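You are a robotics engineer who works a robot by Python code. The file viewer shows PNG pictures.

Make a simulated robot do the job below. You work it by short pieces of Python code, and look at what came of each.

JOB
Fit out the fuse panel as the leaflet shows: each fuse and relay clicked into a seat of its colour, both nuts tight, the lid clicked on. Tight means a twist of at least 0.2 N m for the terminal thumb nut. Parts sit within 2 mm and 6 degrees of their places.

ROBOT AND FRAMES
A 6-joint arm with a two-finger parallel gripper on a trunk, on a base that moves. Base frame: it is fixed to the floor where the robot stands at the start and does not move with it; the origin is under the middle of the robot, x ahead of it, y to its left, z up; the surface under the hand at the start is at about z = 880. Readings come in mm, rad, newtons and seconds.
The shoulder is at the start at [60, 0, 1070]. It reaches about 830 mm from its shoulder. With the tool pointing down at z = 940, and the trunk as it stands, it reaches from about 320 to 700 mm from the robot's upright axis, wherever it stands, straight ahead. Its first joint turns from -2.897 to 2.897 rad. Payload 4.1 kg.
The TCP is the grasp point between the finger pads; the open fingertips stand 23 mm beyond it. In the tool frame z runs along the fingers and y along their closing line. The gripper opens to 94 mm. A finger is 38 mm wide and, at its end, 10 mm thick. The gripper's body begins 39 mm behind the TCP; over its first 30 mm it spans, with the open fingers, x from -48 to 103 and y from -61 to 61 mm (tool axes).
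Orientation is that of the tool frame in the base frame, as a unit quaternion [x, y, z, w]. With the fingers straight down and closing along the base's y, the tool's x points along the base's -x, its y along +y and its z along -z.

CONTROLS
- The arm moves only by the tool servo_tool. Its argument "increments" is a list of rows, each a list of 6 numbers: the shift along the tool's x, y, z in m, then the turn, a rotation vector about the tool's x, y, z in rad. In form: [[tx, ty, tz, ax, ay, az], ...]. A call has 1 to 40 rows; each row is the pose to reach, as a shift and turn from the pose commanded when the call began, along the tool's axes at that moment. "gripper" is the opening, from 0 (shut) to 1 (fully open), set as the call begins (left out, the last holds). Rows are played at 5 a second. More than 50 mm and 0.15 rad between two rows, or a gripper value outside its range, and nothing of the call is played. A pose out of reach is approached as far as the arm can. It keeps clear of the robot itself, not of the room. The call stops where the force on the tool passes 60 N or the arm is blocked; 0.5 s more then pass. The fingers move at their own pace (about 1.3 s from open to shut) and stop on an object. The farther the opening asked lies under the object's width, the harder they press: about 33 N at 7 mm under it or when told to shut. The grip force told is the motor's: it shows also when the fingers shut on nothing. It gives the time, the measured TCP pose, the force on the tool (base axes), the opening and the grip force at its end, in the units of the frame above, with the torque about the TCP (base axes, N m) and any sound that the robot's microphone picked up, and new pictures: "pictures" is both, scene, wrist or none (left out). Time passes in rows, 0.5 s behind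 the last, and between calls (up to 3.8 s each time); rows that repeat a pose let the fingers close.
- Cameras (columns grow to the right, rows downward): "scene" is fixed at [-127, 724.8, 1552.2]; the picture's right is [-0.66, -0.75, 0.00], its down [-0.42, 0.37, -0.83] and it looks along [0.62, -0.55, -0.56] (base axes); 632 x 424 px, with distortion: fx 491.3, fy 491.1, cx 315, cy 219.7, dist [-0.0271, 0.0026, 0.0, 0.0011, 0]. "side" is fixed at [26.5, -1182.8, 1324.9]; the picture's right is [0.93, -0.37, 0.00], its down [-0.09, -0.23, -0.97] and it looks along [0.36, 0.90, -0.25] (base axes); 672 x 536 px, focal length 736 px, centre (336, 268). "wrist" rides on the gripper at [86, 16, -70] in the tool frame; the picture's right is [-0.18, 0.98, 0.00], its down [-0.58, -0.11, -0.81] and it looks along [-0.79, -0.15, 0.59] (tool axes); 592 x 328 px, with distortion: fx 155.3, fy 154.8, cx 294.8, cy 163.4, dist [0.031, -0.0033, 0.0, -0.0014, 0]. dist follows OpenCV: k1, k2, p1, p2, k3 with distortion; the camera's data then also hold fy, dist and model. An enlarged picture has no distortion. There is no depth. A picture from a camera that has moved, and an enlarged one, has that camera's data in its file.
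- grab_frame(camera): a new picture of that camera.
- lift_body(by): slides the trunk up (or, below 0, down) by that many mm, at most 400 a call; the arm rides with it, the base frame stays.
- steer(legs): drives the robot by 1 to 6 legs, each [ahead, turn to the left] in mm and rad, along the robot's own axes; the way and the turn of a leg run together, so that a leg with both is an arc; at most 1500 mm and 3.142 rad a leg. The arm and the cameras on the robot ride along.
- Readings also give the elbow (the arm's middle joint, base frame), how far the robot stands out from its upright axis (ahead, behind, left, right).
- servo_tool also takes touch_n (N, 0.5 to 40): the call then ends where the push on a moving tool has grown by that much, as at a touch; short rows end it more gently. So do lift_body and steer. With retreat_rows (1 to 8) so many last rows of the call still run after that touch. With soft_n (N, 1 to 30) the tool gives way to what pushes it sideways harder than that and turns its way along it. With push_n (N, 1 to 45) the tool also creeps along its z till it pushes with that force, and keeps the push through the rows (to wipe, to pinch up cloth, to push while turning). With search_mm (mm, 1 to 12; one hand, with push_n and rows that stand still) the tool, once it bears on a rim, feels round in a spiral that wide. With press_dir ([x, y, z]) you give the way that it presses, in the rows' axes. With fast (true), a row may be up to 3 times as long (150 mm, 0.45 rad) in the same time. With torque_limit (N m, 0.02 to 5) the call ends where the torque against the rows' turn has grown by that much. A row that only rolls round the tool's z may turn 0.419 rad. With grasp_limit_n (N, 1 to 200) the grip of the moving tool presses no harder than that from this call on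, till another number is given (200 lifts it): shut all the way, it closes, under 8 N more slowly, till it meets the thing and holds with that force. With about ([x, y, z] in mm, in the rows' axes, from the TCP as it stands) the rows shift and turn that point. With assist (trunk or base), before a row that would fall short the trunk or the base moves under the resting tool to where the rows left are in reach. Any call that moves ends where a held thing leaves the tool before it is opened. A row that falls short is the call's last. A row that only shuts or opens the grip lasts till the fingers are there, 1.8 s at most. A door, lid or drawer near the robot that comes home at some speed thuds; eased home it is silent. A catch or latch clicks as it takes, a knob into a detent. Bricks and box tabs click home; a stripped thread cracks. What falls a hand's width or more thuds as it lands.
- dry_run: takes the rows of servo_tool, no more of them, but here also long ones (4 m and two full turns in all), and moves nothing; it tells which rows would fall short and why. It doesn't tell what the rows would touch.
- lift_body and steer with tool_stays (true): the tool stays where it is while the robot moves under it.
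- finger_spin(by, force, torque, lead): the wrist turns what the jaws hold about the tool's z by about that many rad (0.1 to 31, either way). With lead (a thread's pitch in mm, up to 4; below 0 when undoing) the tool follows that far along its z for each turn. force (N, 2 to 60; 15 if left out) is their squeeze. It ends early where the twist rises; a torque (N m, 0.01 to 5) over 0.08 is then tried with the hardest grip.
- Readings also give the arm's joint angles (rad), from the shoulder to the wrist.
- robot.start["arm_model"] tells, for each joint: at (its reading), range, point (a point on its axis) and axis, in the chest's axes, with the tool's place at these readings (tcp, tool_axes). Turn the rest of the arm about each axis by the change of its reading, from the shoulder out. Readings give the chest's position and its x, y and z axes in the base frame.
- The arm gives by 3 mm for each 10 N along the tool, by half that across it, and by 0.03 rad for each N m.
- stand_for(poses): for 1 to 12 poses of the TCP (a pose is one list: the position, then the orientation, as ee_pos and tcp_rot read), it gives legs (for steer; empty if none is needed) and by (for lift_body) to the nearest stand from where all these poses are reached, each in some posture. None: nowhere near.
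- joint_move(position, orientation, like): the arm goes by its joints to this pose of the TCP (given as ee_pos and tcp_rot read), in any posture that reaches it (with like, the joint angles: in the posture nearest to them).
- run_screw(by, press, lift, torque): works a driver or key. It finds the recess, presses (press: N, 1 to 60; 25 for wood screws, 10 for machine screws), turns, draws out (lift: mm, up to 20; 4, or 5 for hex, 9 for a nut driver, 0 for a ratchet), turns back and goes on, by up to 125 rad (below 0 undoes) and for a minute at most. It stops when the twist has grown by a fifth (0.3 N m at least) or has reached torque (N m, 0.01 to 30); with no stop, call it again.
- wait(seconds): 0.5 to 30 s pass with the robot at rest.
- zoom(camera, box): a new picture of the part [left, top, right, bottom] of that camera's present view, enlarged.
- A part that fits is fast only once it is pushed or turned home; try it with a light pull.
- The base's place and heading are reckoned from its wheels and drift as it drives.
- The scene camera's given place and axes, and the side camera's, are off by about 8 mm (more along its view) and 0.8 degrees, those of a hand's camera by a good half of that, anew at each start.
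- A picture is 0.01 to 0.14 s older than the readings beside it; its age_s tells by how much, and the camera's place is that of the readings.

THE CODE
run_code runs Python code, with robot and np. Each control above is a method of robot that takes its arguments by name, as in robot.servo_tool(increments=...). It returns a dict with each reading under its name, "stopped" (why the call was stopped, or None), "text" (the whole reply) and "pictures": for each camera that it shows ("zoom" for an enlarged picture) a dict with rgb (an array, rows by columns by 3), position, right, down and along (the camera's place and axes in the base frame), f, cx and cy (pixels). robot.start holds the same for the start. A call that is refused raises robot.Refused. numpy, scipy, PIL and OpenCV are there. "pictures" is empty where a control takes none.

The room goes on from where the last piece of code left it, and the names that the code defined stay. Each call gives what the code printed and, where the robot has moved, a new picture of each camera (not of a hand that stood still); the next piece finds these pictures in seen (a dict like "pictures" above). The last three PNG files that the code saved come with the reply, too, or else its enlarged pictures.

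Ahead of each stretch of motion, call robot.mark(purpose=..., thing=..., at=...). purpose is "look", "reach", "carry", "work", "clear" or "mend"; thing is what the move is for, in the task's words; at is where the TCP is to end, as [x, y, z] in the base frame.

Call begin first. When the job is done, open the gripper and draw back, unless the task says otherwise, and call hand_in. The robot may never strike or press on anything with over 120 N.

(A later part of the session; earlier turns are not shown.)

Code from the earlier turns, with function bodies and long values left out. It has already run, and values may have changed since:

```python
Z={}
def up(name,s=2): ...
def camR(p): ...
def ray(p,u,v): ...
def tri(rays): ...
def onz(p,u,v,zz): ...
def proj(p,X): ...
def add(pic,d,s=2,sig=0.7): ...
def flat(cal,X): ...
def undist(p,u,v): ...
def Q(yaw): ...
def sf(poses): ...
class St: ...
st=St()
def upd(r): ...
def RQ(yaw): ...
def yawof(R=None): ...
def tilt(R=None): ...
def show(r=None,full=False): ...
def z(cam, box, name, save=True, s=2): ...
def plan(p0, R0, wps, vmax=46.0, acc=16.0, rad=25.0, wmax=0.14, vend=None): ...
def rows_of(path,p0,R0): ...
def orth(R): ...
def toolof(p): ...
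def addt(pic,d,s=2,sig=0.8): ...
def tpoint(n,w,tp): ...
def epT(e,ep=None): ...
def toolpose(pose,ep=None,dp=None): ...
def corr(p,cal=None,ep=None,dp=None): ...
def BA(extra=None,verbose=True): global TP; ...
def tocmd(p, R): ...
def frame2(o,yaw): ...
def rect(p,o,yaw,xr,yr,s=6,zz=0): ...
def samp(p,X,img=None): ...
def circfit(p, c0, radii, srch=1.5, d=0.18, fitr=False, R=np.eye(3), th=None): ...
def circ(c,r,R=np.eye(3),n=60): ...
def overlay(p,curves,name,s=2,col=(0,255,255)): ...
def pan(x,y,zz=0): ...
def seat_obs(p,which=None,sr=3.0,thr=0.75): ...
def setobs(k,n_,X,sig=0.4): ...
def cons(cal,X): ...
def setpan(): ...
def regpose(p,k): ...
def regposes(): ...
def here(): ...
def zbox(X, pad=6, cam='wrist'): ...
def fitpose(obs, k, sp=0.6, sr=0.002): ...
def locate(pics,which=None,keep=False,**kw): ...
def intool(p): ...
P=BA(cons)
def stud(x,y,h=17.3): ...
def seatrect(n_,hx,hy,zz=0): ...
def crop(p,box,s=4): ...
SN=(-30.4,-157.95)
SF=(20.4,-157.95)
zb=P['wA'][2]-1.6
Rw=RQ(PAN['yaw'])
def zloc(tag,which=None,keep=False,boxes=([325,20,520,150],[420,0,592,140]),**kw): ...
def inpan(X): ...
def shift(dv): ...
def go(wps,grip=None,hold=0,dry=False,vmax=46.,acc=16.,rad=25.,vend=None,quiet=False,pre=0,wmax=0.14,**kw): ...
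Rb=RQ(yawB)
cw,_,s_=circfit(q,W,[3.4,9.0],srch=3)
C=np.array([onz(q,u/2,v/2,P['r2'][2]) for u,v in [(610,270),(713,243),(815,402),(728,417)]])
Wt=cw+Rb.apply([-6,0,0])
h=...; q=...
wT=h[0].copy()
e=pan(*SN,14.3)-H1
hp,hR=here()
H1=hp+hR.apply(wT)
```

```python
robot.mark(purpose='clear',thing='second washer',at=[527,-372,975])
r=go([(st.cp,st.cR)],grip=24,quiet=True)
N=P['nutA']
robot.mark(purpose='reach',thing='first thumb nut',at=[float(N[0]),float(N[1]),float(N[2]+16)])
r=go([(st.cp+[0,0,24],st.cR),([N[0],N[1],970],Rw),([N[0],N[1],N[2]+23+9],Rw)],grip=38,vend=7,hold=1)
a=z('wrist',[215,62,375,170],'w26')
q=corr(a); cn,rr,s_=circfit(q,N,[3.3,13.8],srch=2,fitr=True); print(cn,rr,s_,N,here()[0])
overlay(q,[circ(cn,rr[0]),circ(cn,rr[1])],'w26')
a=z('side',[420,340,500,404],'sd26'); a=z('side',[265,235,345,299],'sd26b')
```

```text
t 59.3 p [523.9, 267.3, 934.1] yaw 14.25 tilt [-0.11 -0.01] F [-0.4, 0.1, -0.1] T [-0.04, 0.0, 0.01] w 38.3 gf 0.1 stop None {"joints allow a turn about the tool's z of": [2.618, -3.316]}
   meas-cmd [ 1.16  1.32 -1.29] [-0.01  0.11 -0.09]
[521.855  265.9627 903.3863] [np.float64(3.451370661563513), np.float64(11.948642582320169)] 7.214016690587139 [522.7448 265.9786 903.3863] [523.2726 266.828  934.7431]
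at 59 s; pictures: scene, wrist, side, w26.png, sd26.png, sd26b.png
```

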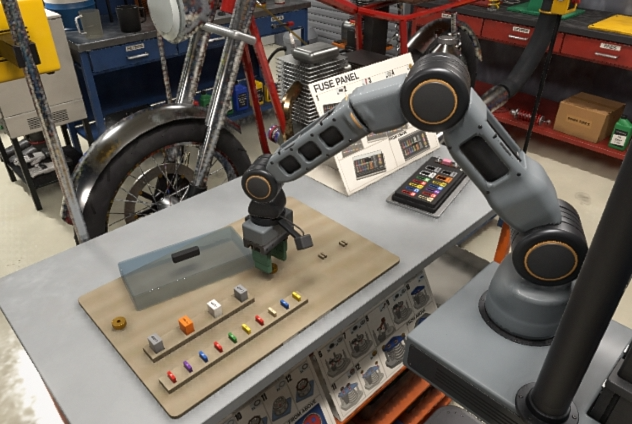

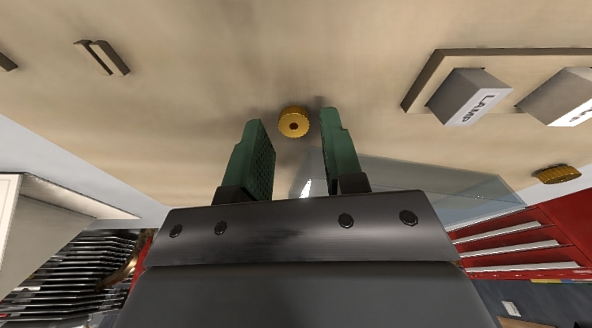

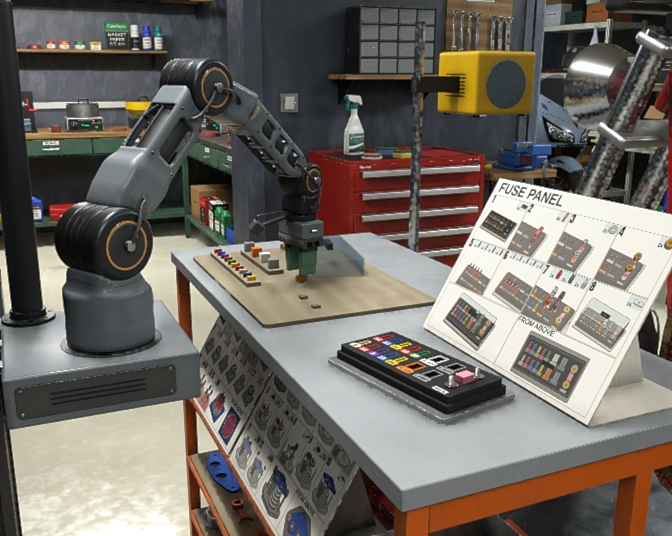

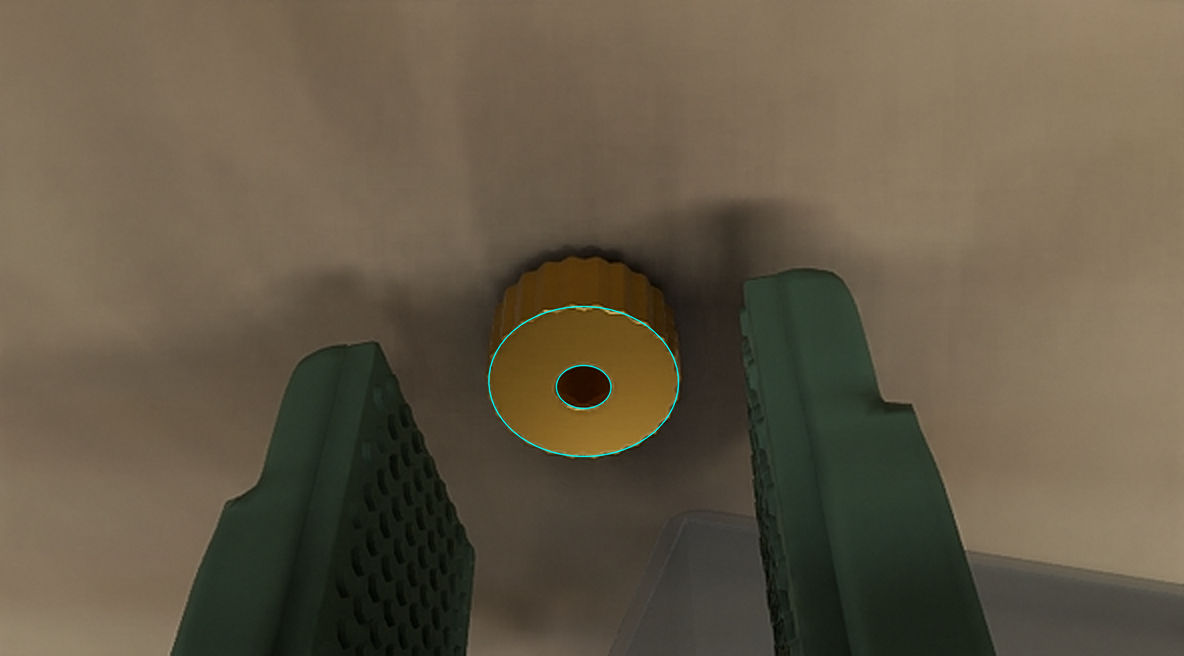

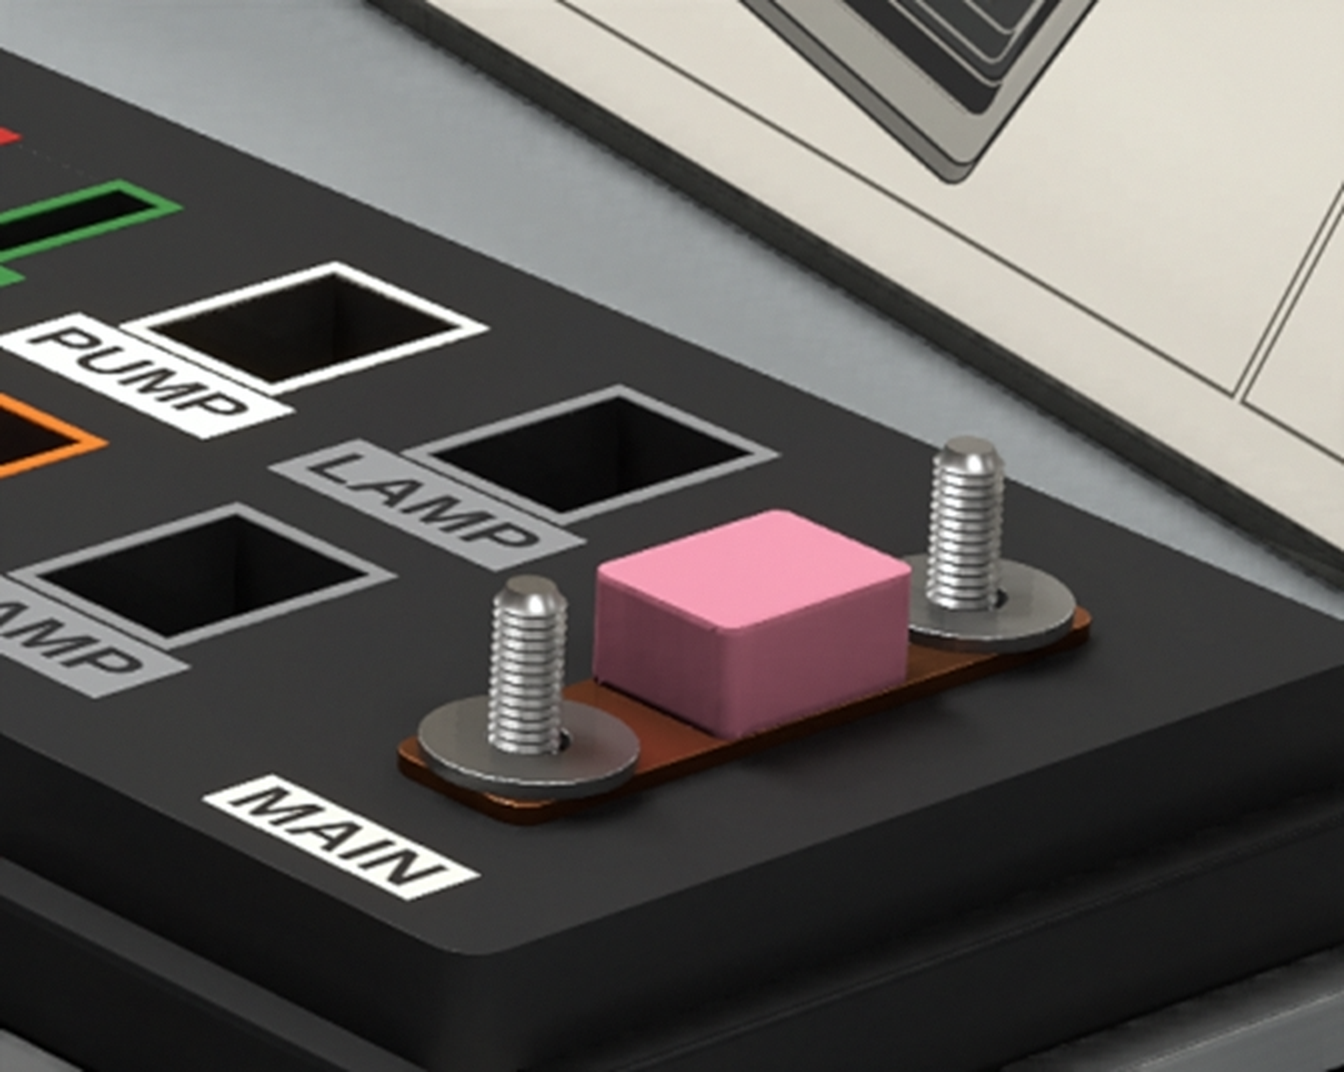

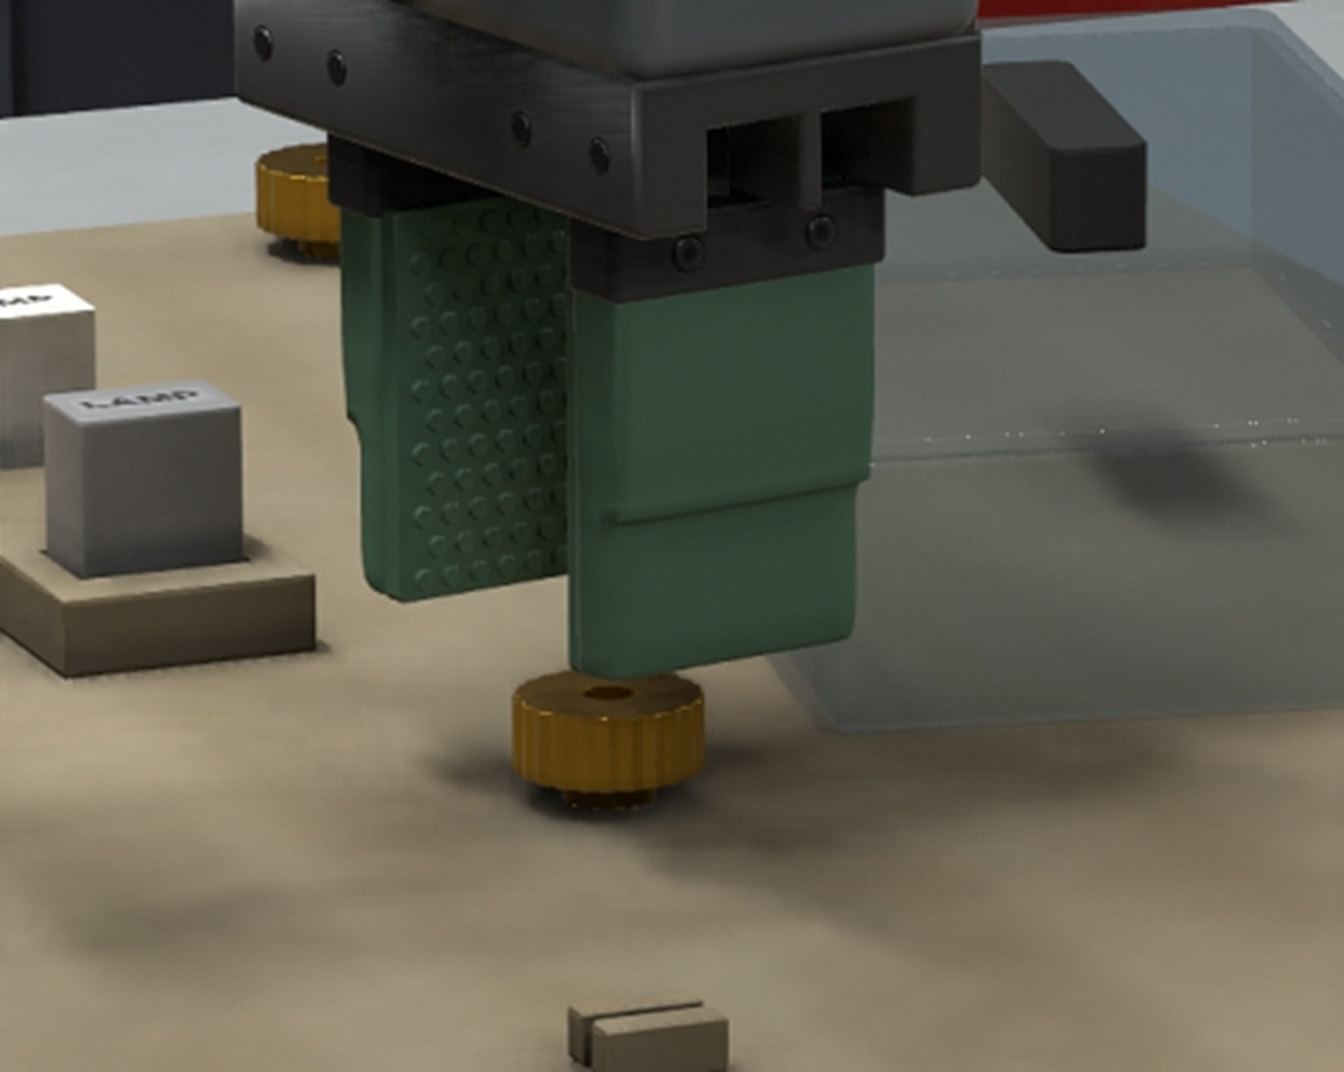

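```python
setobs('w26','nutA',cn)
e=np.array([cn[0],cn[1],N[2]+23-7.5])-here()[0]
r=go([(shift([e[0],e[1],-7]),st.cR),(shift(e),st.cR)],vmax=6,acc=3,rad=2,hold=1,grip=32)
a=z('wrist',[240,90,350,165],'w27'); hp,hR=here(); zt=hp[2]-N[2]
q=intool(a); h=circfit(q,[0,0,zt],[3.45,11.95],srch=2,fitr=True); print(h)
overlay(q,[circ(h[0],r_) for r_ in h[1]],'w27')
```

```text
t 60.7 p [523.5, 265.1, 918.4] yaw 14.25 tilt [-0.21 -0.14] F [0.0, -0.4, 0.3] T [0.02, 0.01, -0.02] w 32.1 gf 0.2 stop None {"joints allow a turn about the tool's z of": [2.618, -3.316]}
   meas-cmd [ 2.17 -0.01 -1.13] [-0.14  0.21 -0.09]
(array([-0.2244,  0.4938, 14.9446]), [np.float64(3.509662756790098), np.float64(11.872816075486151)], np.float64(9.538348658582205))
at 61 s; pictures: scene, wrist, side, w27.png
```

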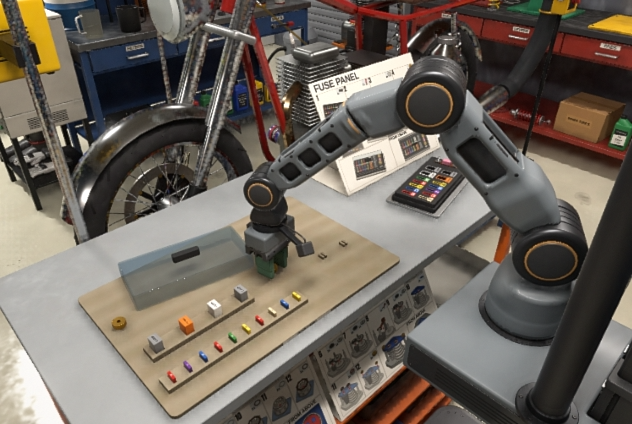

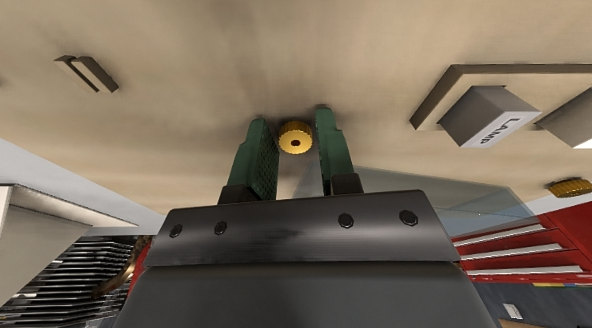

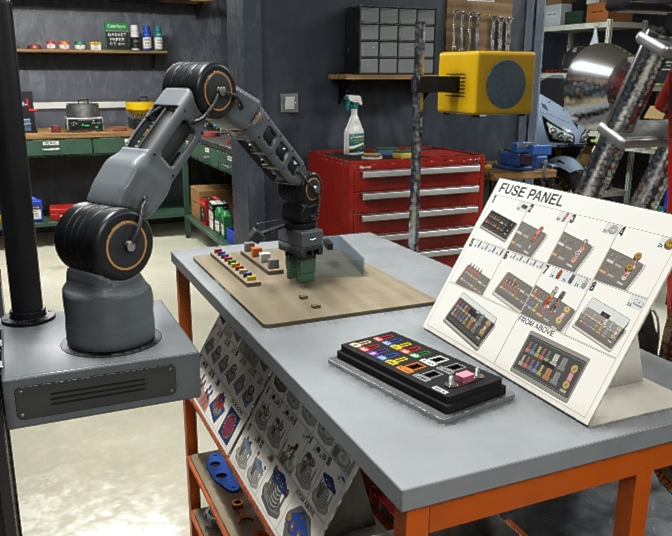

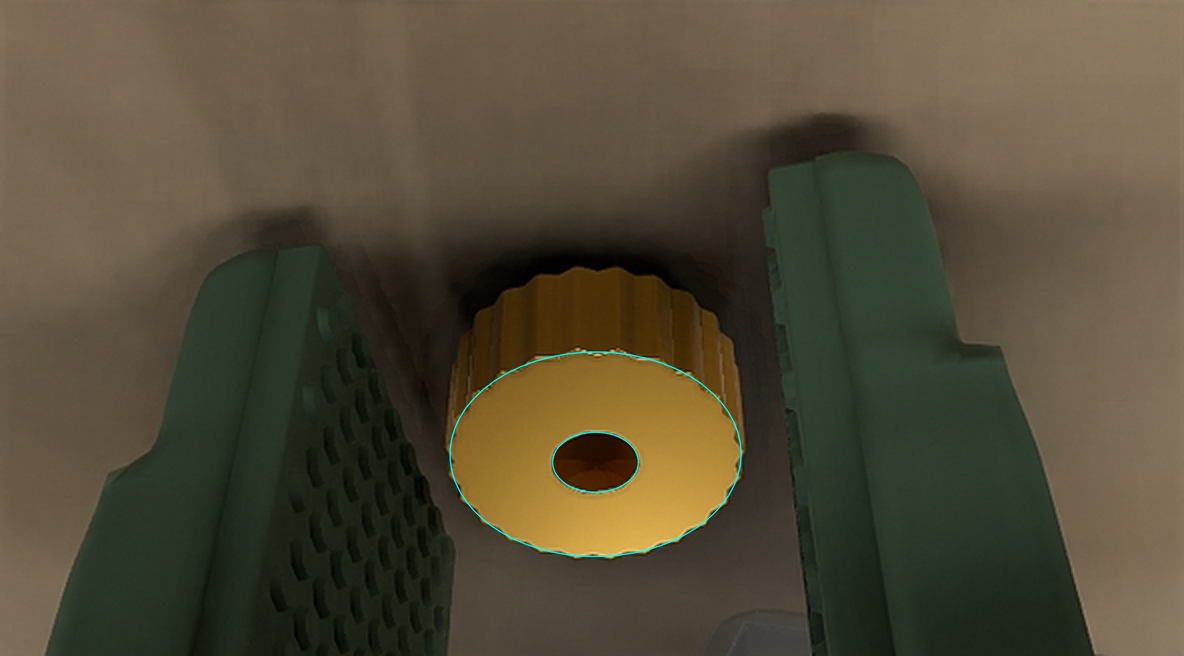

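```python
r=go([(st.cp,st.cR)],grip=0,grasp_limit_n=20)
nT=np.array([h[0][0],0,zt])
T=pan(*SF,17+4.5+14)-Rw.apply(nT)
robot.mark(purpose='carry',thing='first thumb nut',at=[float(T[0]),float(T[1]),float(T[2]-7)])
if 20<st.w<26:
    r=go([(st.cp+[0,0,56],st.cR),([T[0],T[1],976],Rw),(T,Rw)],rad=22,vend=6,vmax=40,acc=10,hold=2)
    zloc('w28',keep=True)
    a=z('wrist',[235,80,355,166],'w28'); q=intool(a); h=circfit(q,nT,[3.45,11.95],srch=2,fitr=True); print(h)
    hp,hR=here(); H1=hp+hR.apply(h[0]); print('in panel frame',inpan(H1),yawof(hR),tilt(hR))
    overlay(corr(a),stud(*SF,17)+[circ(H1,3.45),circ(H1,11.95)],'w28')
    a=z('side',[420,320,532,409],'sd28')
```

```text
t 61.8 p [523.4, 265.4, 919.3] yaw 14.25 tilt [-0.1  -0.13] F [-0.1, -0.7, 0.0] T [0.01, 0.0, 0.01] w 24.0 gf 19.8 stop None {'mean force': [-0.23, 0.01, -0.02], "joints allow a turn about the tool's z of": [2.618, -3.316]}
   meas-cmd [ 2.07  0.29 -0.23] [-0.13  0.1  -0.09]
t 66.9 p [568.7, -359.8, 963.8] yaw 14.25 tilt [-0.1  -0.13] F [0.5, -0.1, -0.3] T [0.0, -0.02, 0.0] w 24.0 gf 19.5 stop None {'mean force': [0.34, 0.12, -0.63], "joints allow a turn about the tool's z of": [3.84, -2.094]}
   meas-cmd [-0.59  0.94  1.04] [-0.13  0.1  -0.09]
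seats ['F3', 'F4', 'RF0', 'RF1', 'F1', 'F2', 'F3', 'F4', 'RF0'] dpose [ 0.29 -1.02 -0.81 -0.54 -0.19 -0.19] rms 0.14
(array([-0.2423,  0.2071, 14.9446]), [np.float64(3.4450241575554474), np.float64(11.92112460014597)], np.float64(6.8071106342249355))
in panel frame [  19.8075 -157.8655   36.1048] 14.213336371675267 [-0.0818 -0.1363]
at 67 s; pictures: scene, wrist, side, w28.png, sd28.png
```

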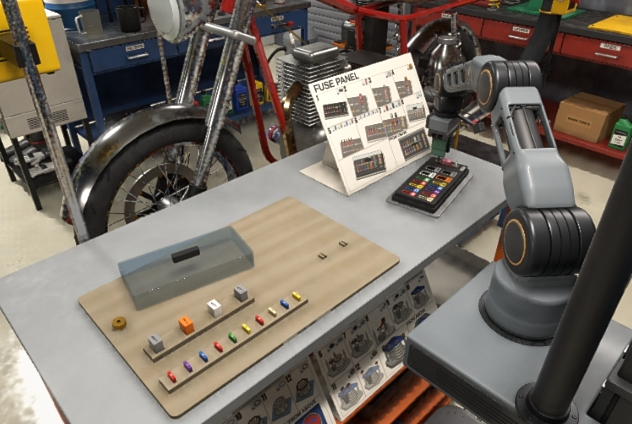

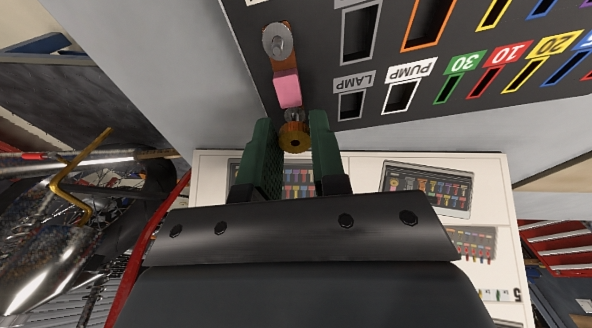

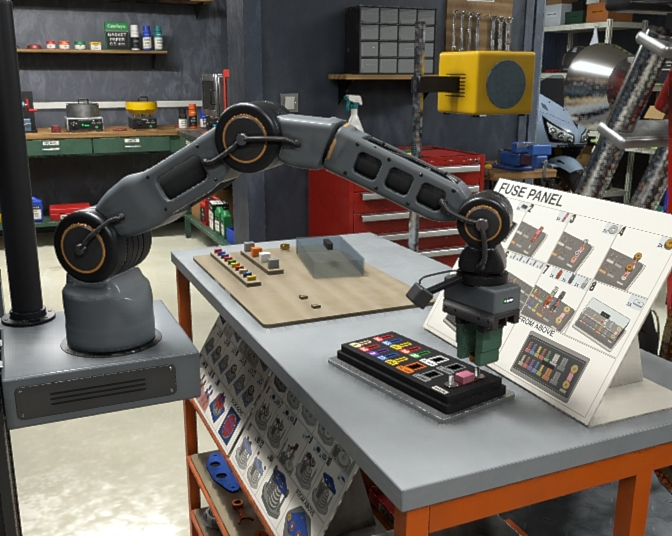

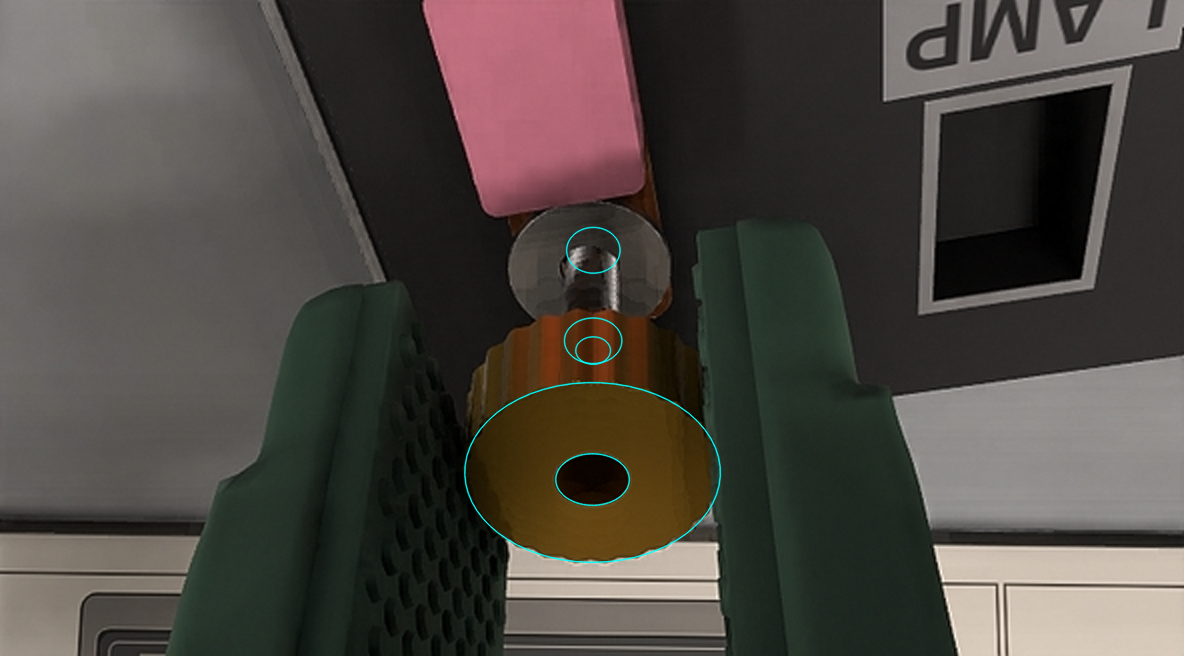

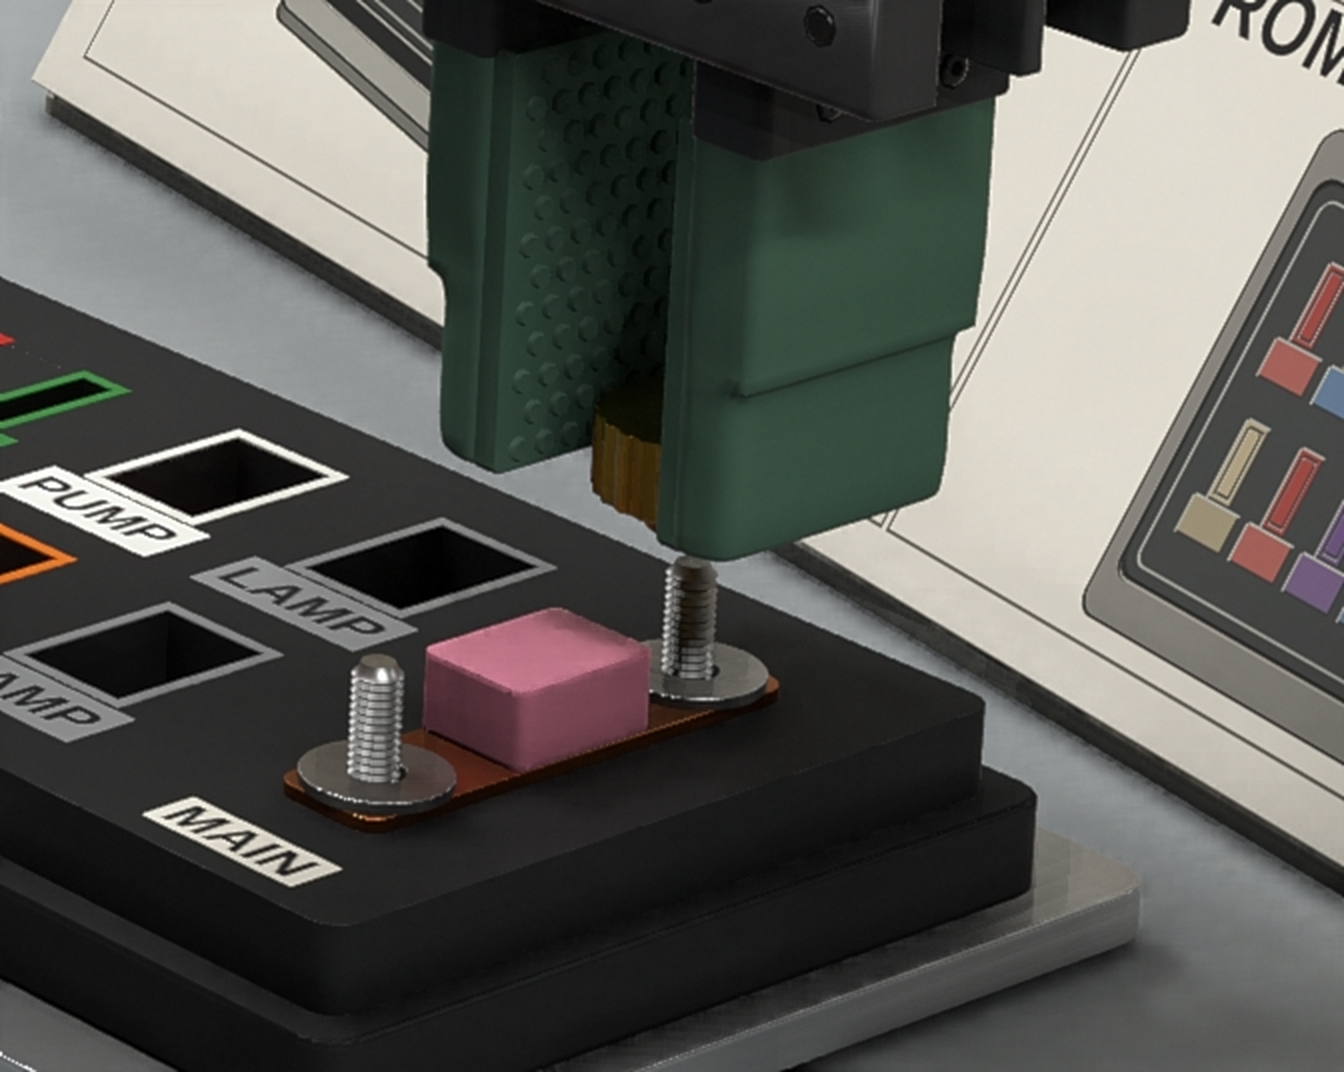

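```python
nT=h[0].copy()
e=pan(SF[0]-0.3,SF[1]+0.2,14+12.5)-H1; print(e)
r=go([(shift([e[0],e[1],-2.5]),st.cR),(shift(e),st.cR)],vmax=1.5,acc=2,rad=1,touch_n=3)
zloc('w29'); hp,hR=here(); H1=hp+hR.apply(nT); print('in panel frame',inpan(H1),yawof(hR),tilt(hR))
a=z('wrist',[235,80,355,166],'w29'); q=intool(a); h=circfit(q,nT,[3.45,11.95],srch=2,fitr=True); print(h)
a=z('side',[420,320,532,409],'sd29')
```

```text
[ 0.2548  0.1844 -9.6048]
t 68.9 p [569.5, -361.7, 953.0] yaw 14.25 tilt [-0.21 -0.14] F [-0.4, -0.3, -0.1] T [-0.02, -0.03, -0.01] w 24.0 gf 18.8 stop None {"joints allow a turn about the tool's z of": [3.84, -2.094]}
   meas-cmd [-0.05 -1.15 -0.16] [-0.14  0.21 -0.09]
seats ['F3', 'F4', 'RF0', 'RF1', 'F2', 'F3', 'F4', 'RF0'] dpose [-0.11  0.57  0.22  0.26  0.06  0.21] rms 0.13
in panel frame [  19.71   -157.4747   26.6025] 14.23624373541988 [-0.1651 -0.0891]
(array([-0.2549,  0.2027, 14.9446]), [np.float64(3.4598014300613773), np.float64(11.921318331322505)], np.float64(6.336594224957132))
at 69 s; pictures: scene, wrist, side, w29.png, sd29.png
```

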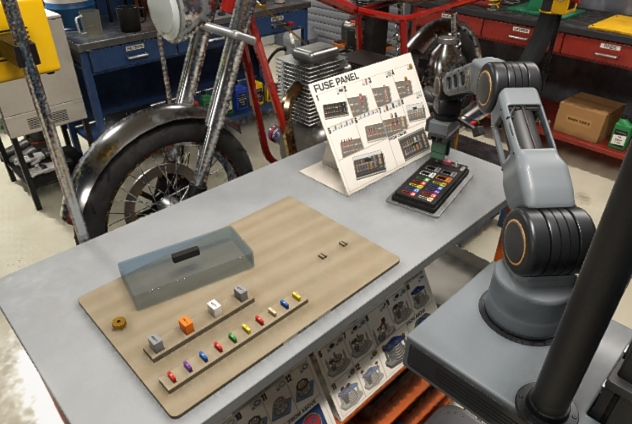

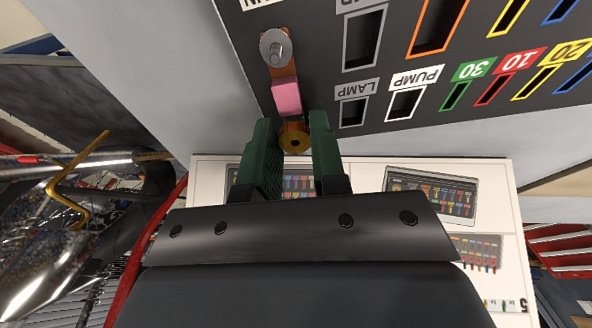

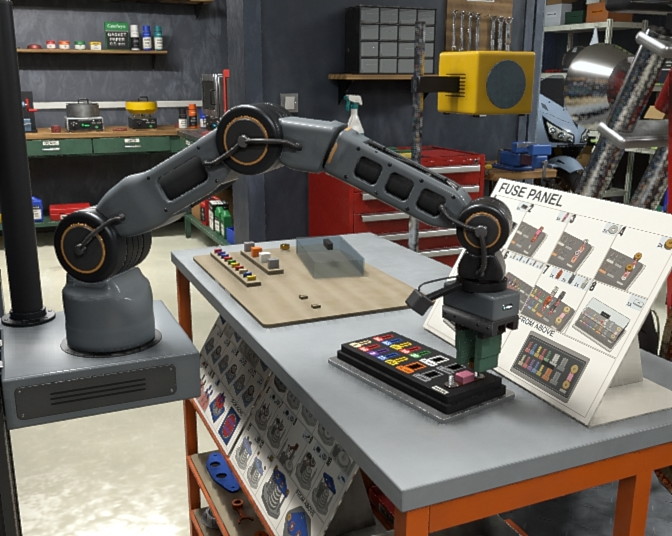

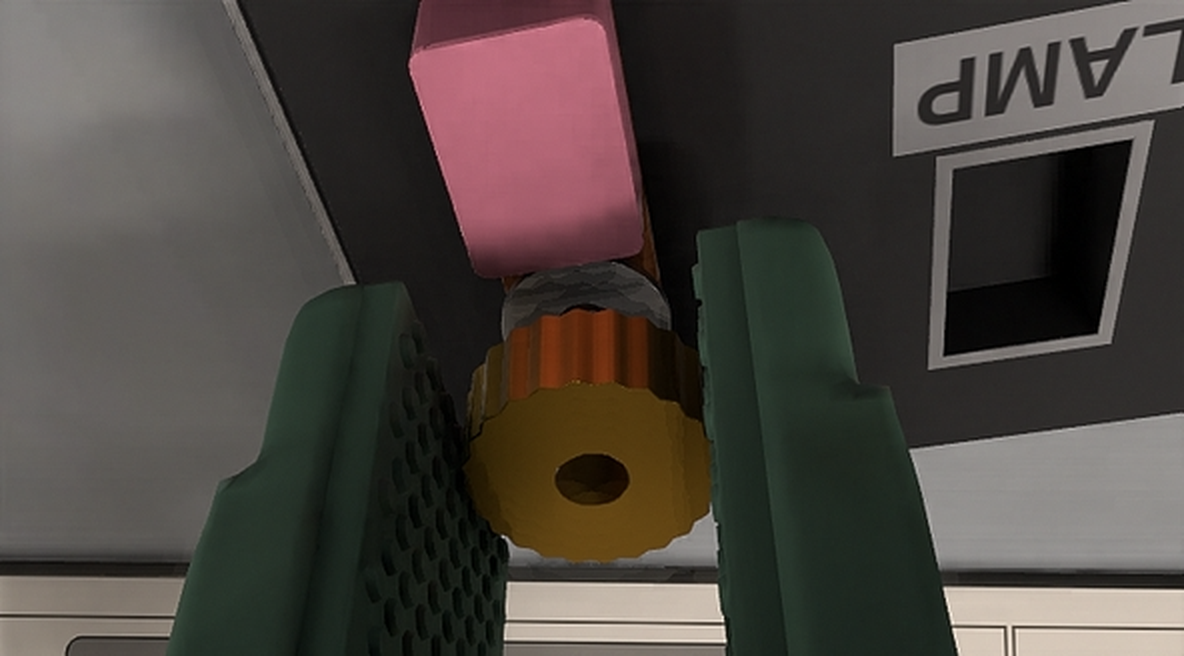

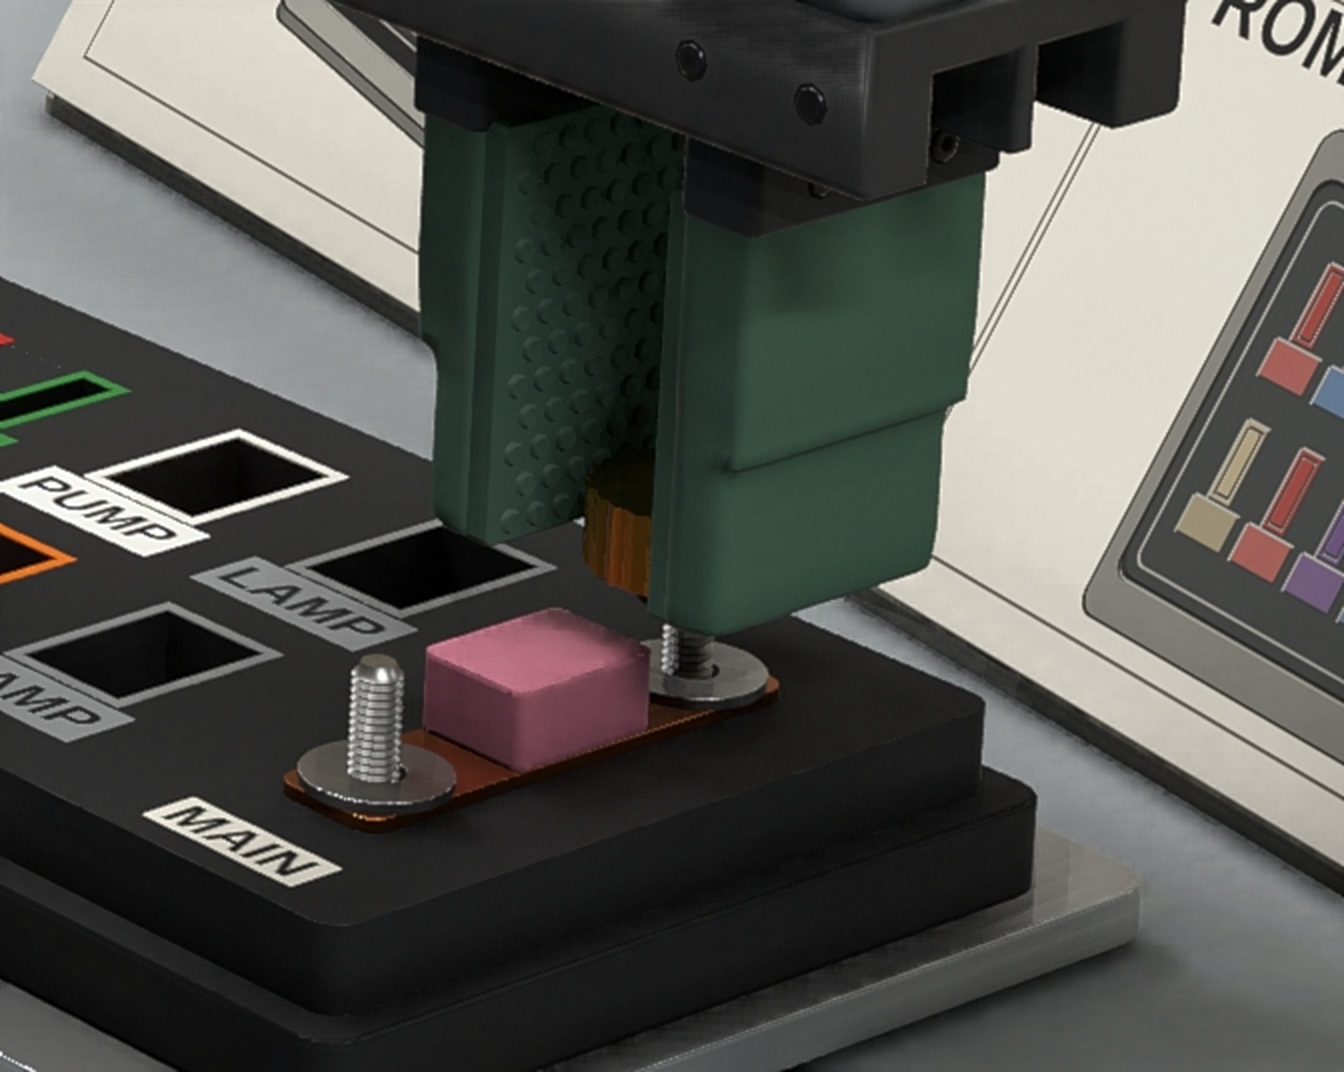

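```python
e=pan(SF[0]-0.1,SF[1]+0.05,21.2)-H1; print(e)
r=go([(shift([e[0],e[1],-0.8]),st.cR),(shift(e),st.cR)],vmax=0.9,acc=1.5,rad=0.3,touch_n=3)
zloc('w30'); hp,hR=here(); H1=hp+hR.apply(nT); print('in panel frame',inpan(H1),yawof(hR),tilt(hR))
a=z('wrist',[235,80,355,166],'w30'); q=intool(a); h=circfit(q,nT,[3.45,11.95],srch=2,fitr=True); print(h)
print(r['text'])
```

```text
[ 0.677  -0.2659 -5.4025]
t 70.9 p [569.0, -359.5, 949.8] yaw 14.25 tilt [-0.1  -0.13] F [-2.4, -1.9, -0.1] T [-0.05, 0.04, 0.02] w 24.0 gf 18.7 stop stopped in row 7: the force on the tool changed by as much as was asked; the commanded pose now lies on the row's line, as far along as the tool got {"joints allow a turn about the tool's z of": [3.84, -2.094], 'stopped in row 7': "the force on the tool changed by as much as was asked; the commanded pose now lies on the row's line, as far along as the tool got"}
   meas-cmd [-1.22  1.32  0.  ] [-0.13  0.1  -0.09]
seats ['F3', 'F4', 'RF0', 'RF1', 'F2', 'F3', 'F4', 'RF0'] dpose [ 0.57 -0.97 -0.65 -0.64 -0.26 -1.16] rms 0.14
in panel frame [  20.1849 -157.8334   21.9908] 14.195092076591258 [-0.1758 -0.1539]
(array([ 0.156 ,  0.2367, 14.9446]), [np.float64(3.46092105568928), np.float64(11.85102611493981)], np.float64(6.416534113092457))
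time_s: 70.9
ee_pos: [569.0, -359.5, 949.8]
tcp_rot: [-0.124, 0.992, -0.001, -0.001]
wrist_force: [-2.4, -1.9, -0.1]
torque: [-0.05, 0.04, 0.02]
grip_width: 24.0
gripper_force: 18.7
joint angles: [0.709, 0.904, 0.0, 1.101, -0.005, 1.138, -0.911]
elbow: [317.2, -162.9, 1234.8]
joints allow a turn about the tool's z of: [3.84, -2.094]
trunk travel left (down, up): [-500.0, 90.0]
robot x, y, heading: [49.9, 5.0, 0.044]
stands out: [560.0, 255.0, 275.0, 436.0]
chest position: [48.1, 0.6, 1069.4]
chest axes: [[0.9991, 0.0431, 0.0002], [-0.0431, 0.9991, 0.0002], [-0.0002, -0.0002, 1.0]]
stopped in row 7: the force on the tool changed by as much as was asked; the commanded pose now lies on the row's line, as far along as the tool got
at 71 s; pictures: scene, wrist, side, w30.png
```

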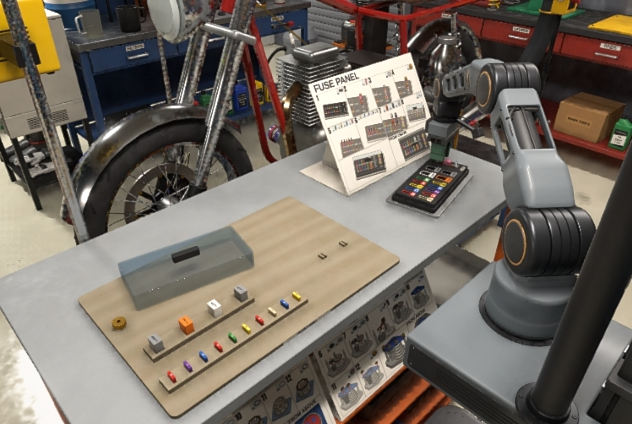

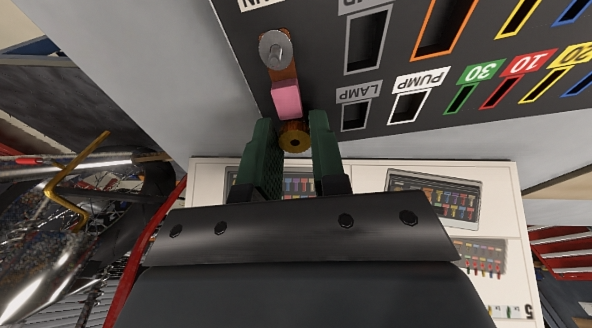

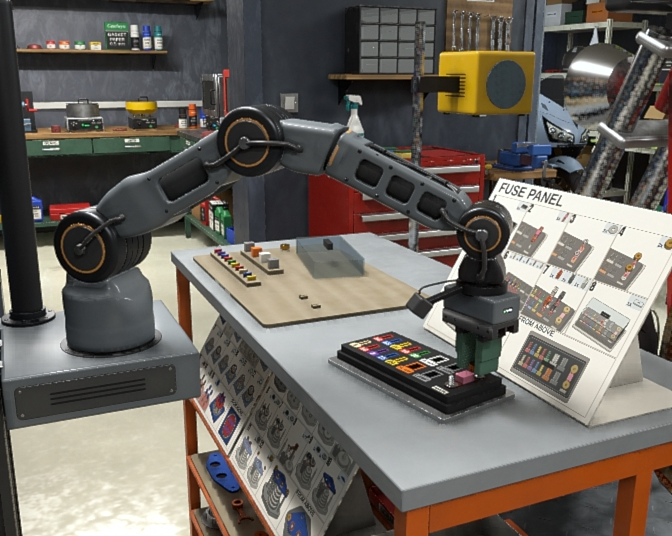

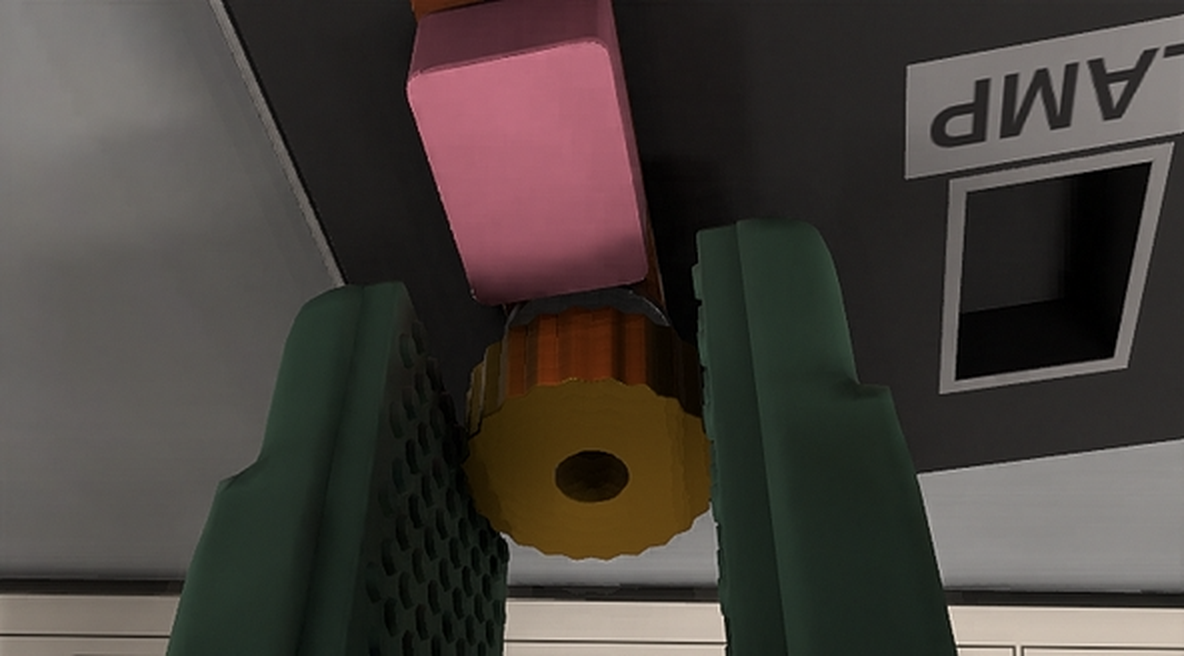

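```python
robot.mark(purpose='work',thing='first thumb nut',at=[float(v) for v in st.p])
r=upd(robot.finger_spin(by=6.3,force=15,torque=0.28,lead=0.3)); print(r['text']); st.cp=st.p.copy(); st.cR=RQ(yawof())
show()
a=z('wrist',[235,80,355,166],'w31'); a=z('side',[420,320,532,409],'sd31')
```

```text
time_s: 89.3
ee_pos: [570.7, -361.3, 949.2]
tcp_rot: [0.994, 0.111, 0.0, -0.001]
wrist_force: [0.4, -0.4, 0.7]
mean force: [-0.19, 0.22, -0.98]
torque: [-0.02, -0.01, -0.01]
grip_width: 38.2
gripper_force: 0.0
joint angles: [0.71, 0.908, 0.0, 1.094, 0.0, 1.141, 2.253]
elbow: [321.7, -163.2, 1233.2]
trunk travel left (down, up): [-500.0, 90.0]
robot x, y, heading: [49.9, 5.0, 0.044]
stands out: [623.0, 255.0, 276.0, 437.0]
chest position: [48.3, 0.8, 1069.4]
chest axes: [[0.9991, 0.0433, 0.0], [-0.0433, 0.9991, 0.0], [0.0, 0.0, 1.0]]
fingers rolled: 6.301
strokes: 3
t 89.3 p [570.7, -361.3, 949.2] yaw -167.26 tilt [-0.01  0.11] F [0.4, -0.4, 0.7] T [-0.02, -0.01, -0.01] w 38.2 gf 0.0 stop None {'mean force': [-0.19, 0.22, -0.98], 'fingers rolled': 6.301, 'strokes': 3}
at 89 s; pictures: scene, wrist, side, w31.png, sd31.png
```

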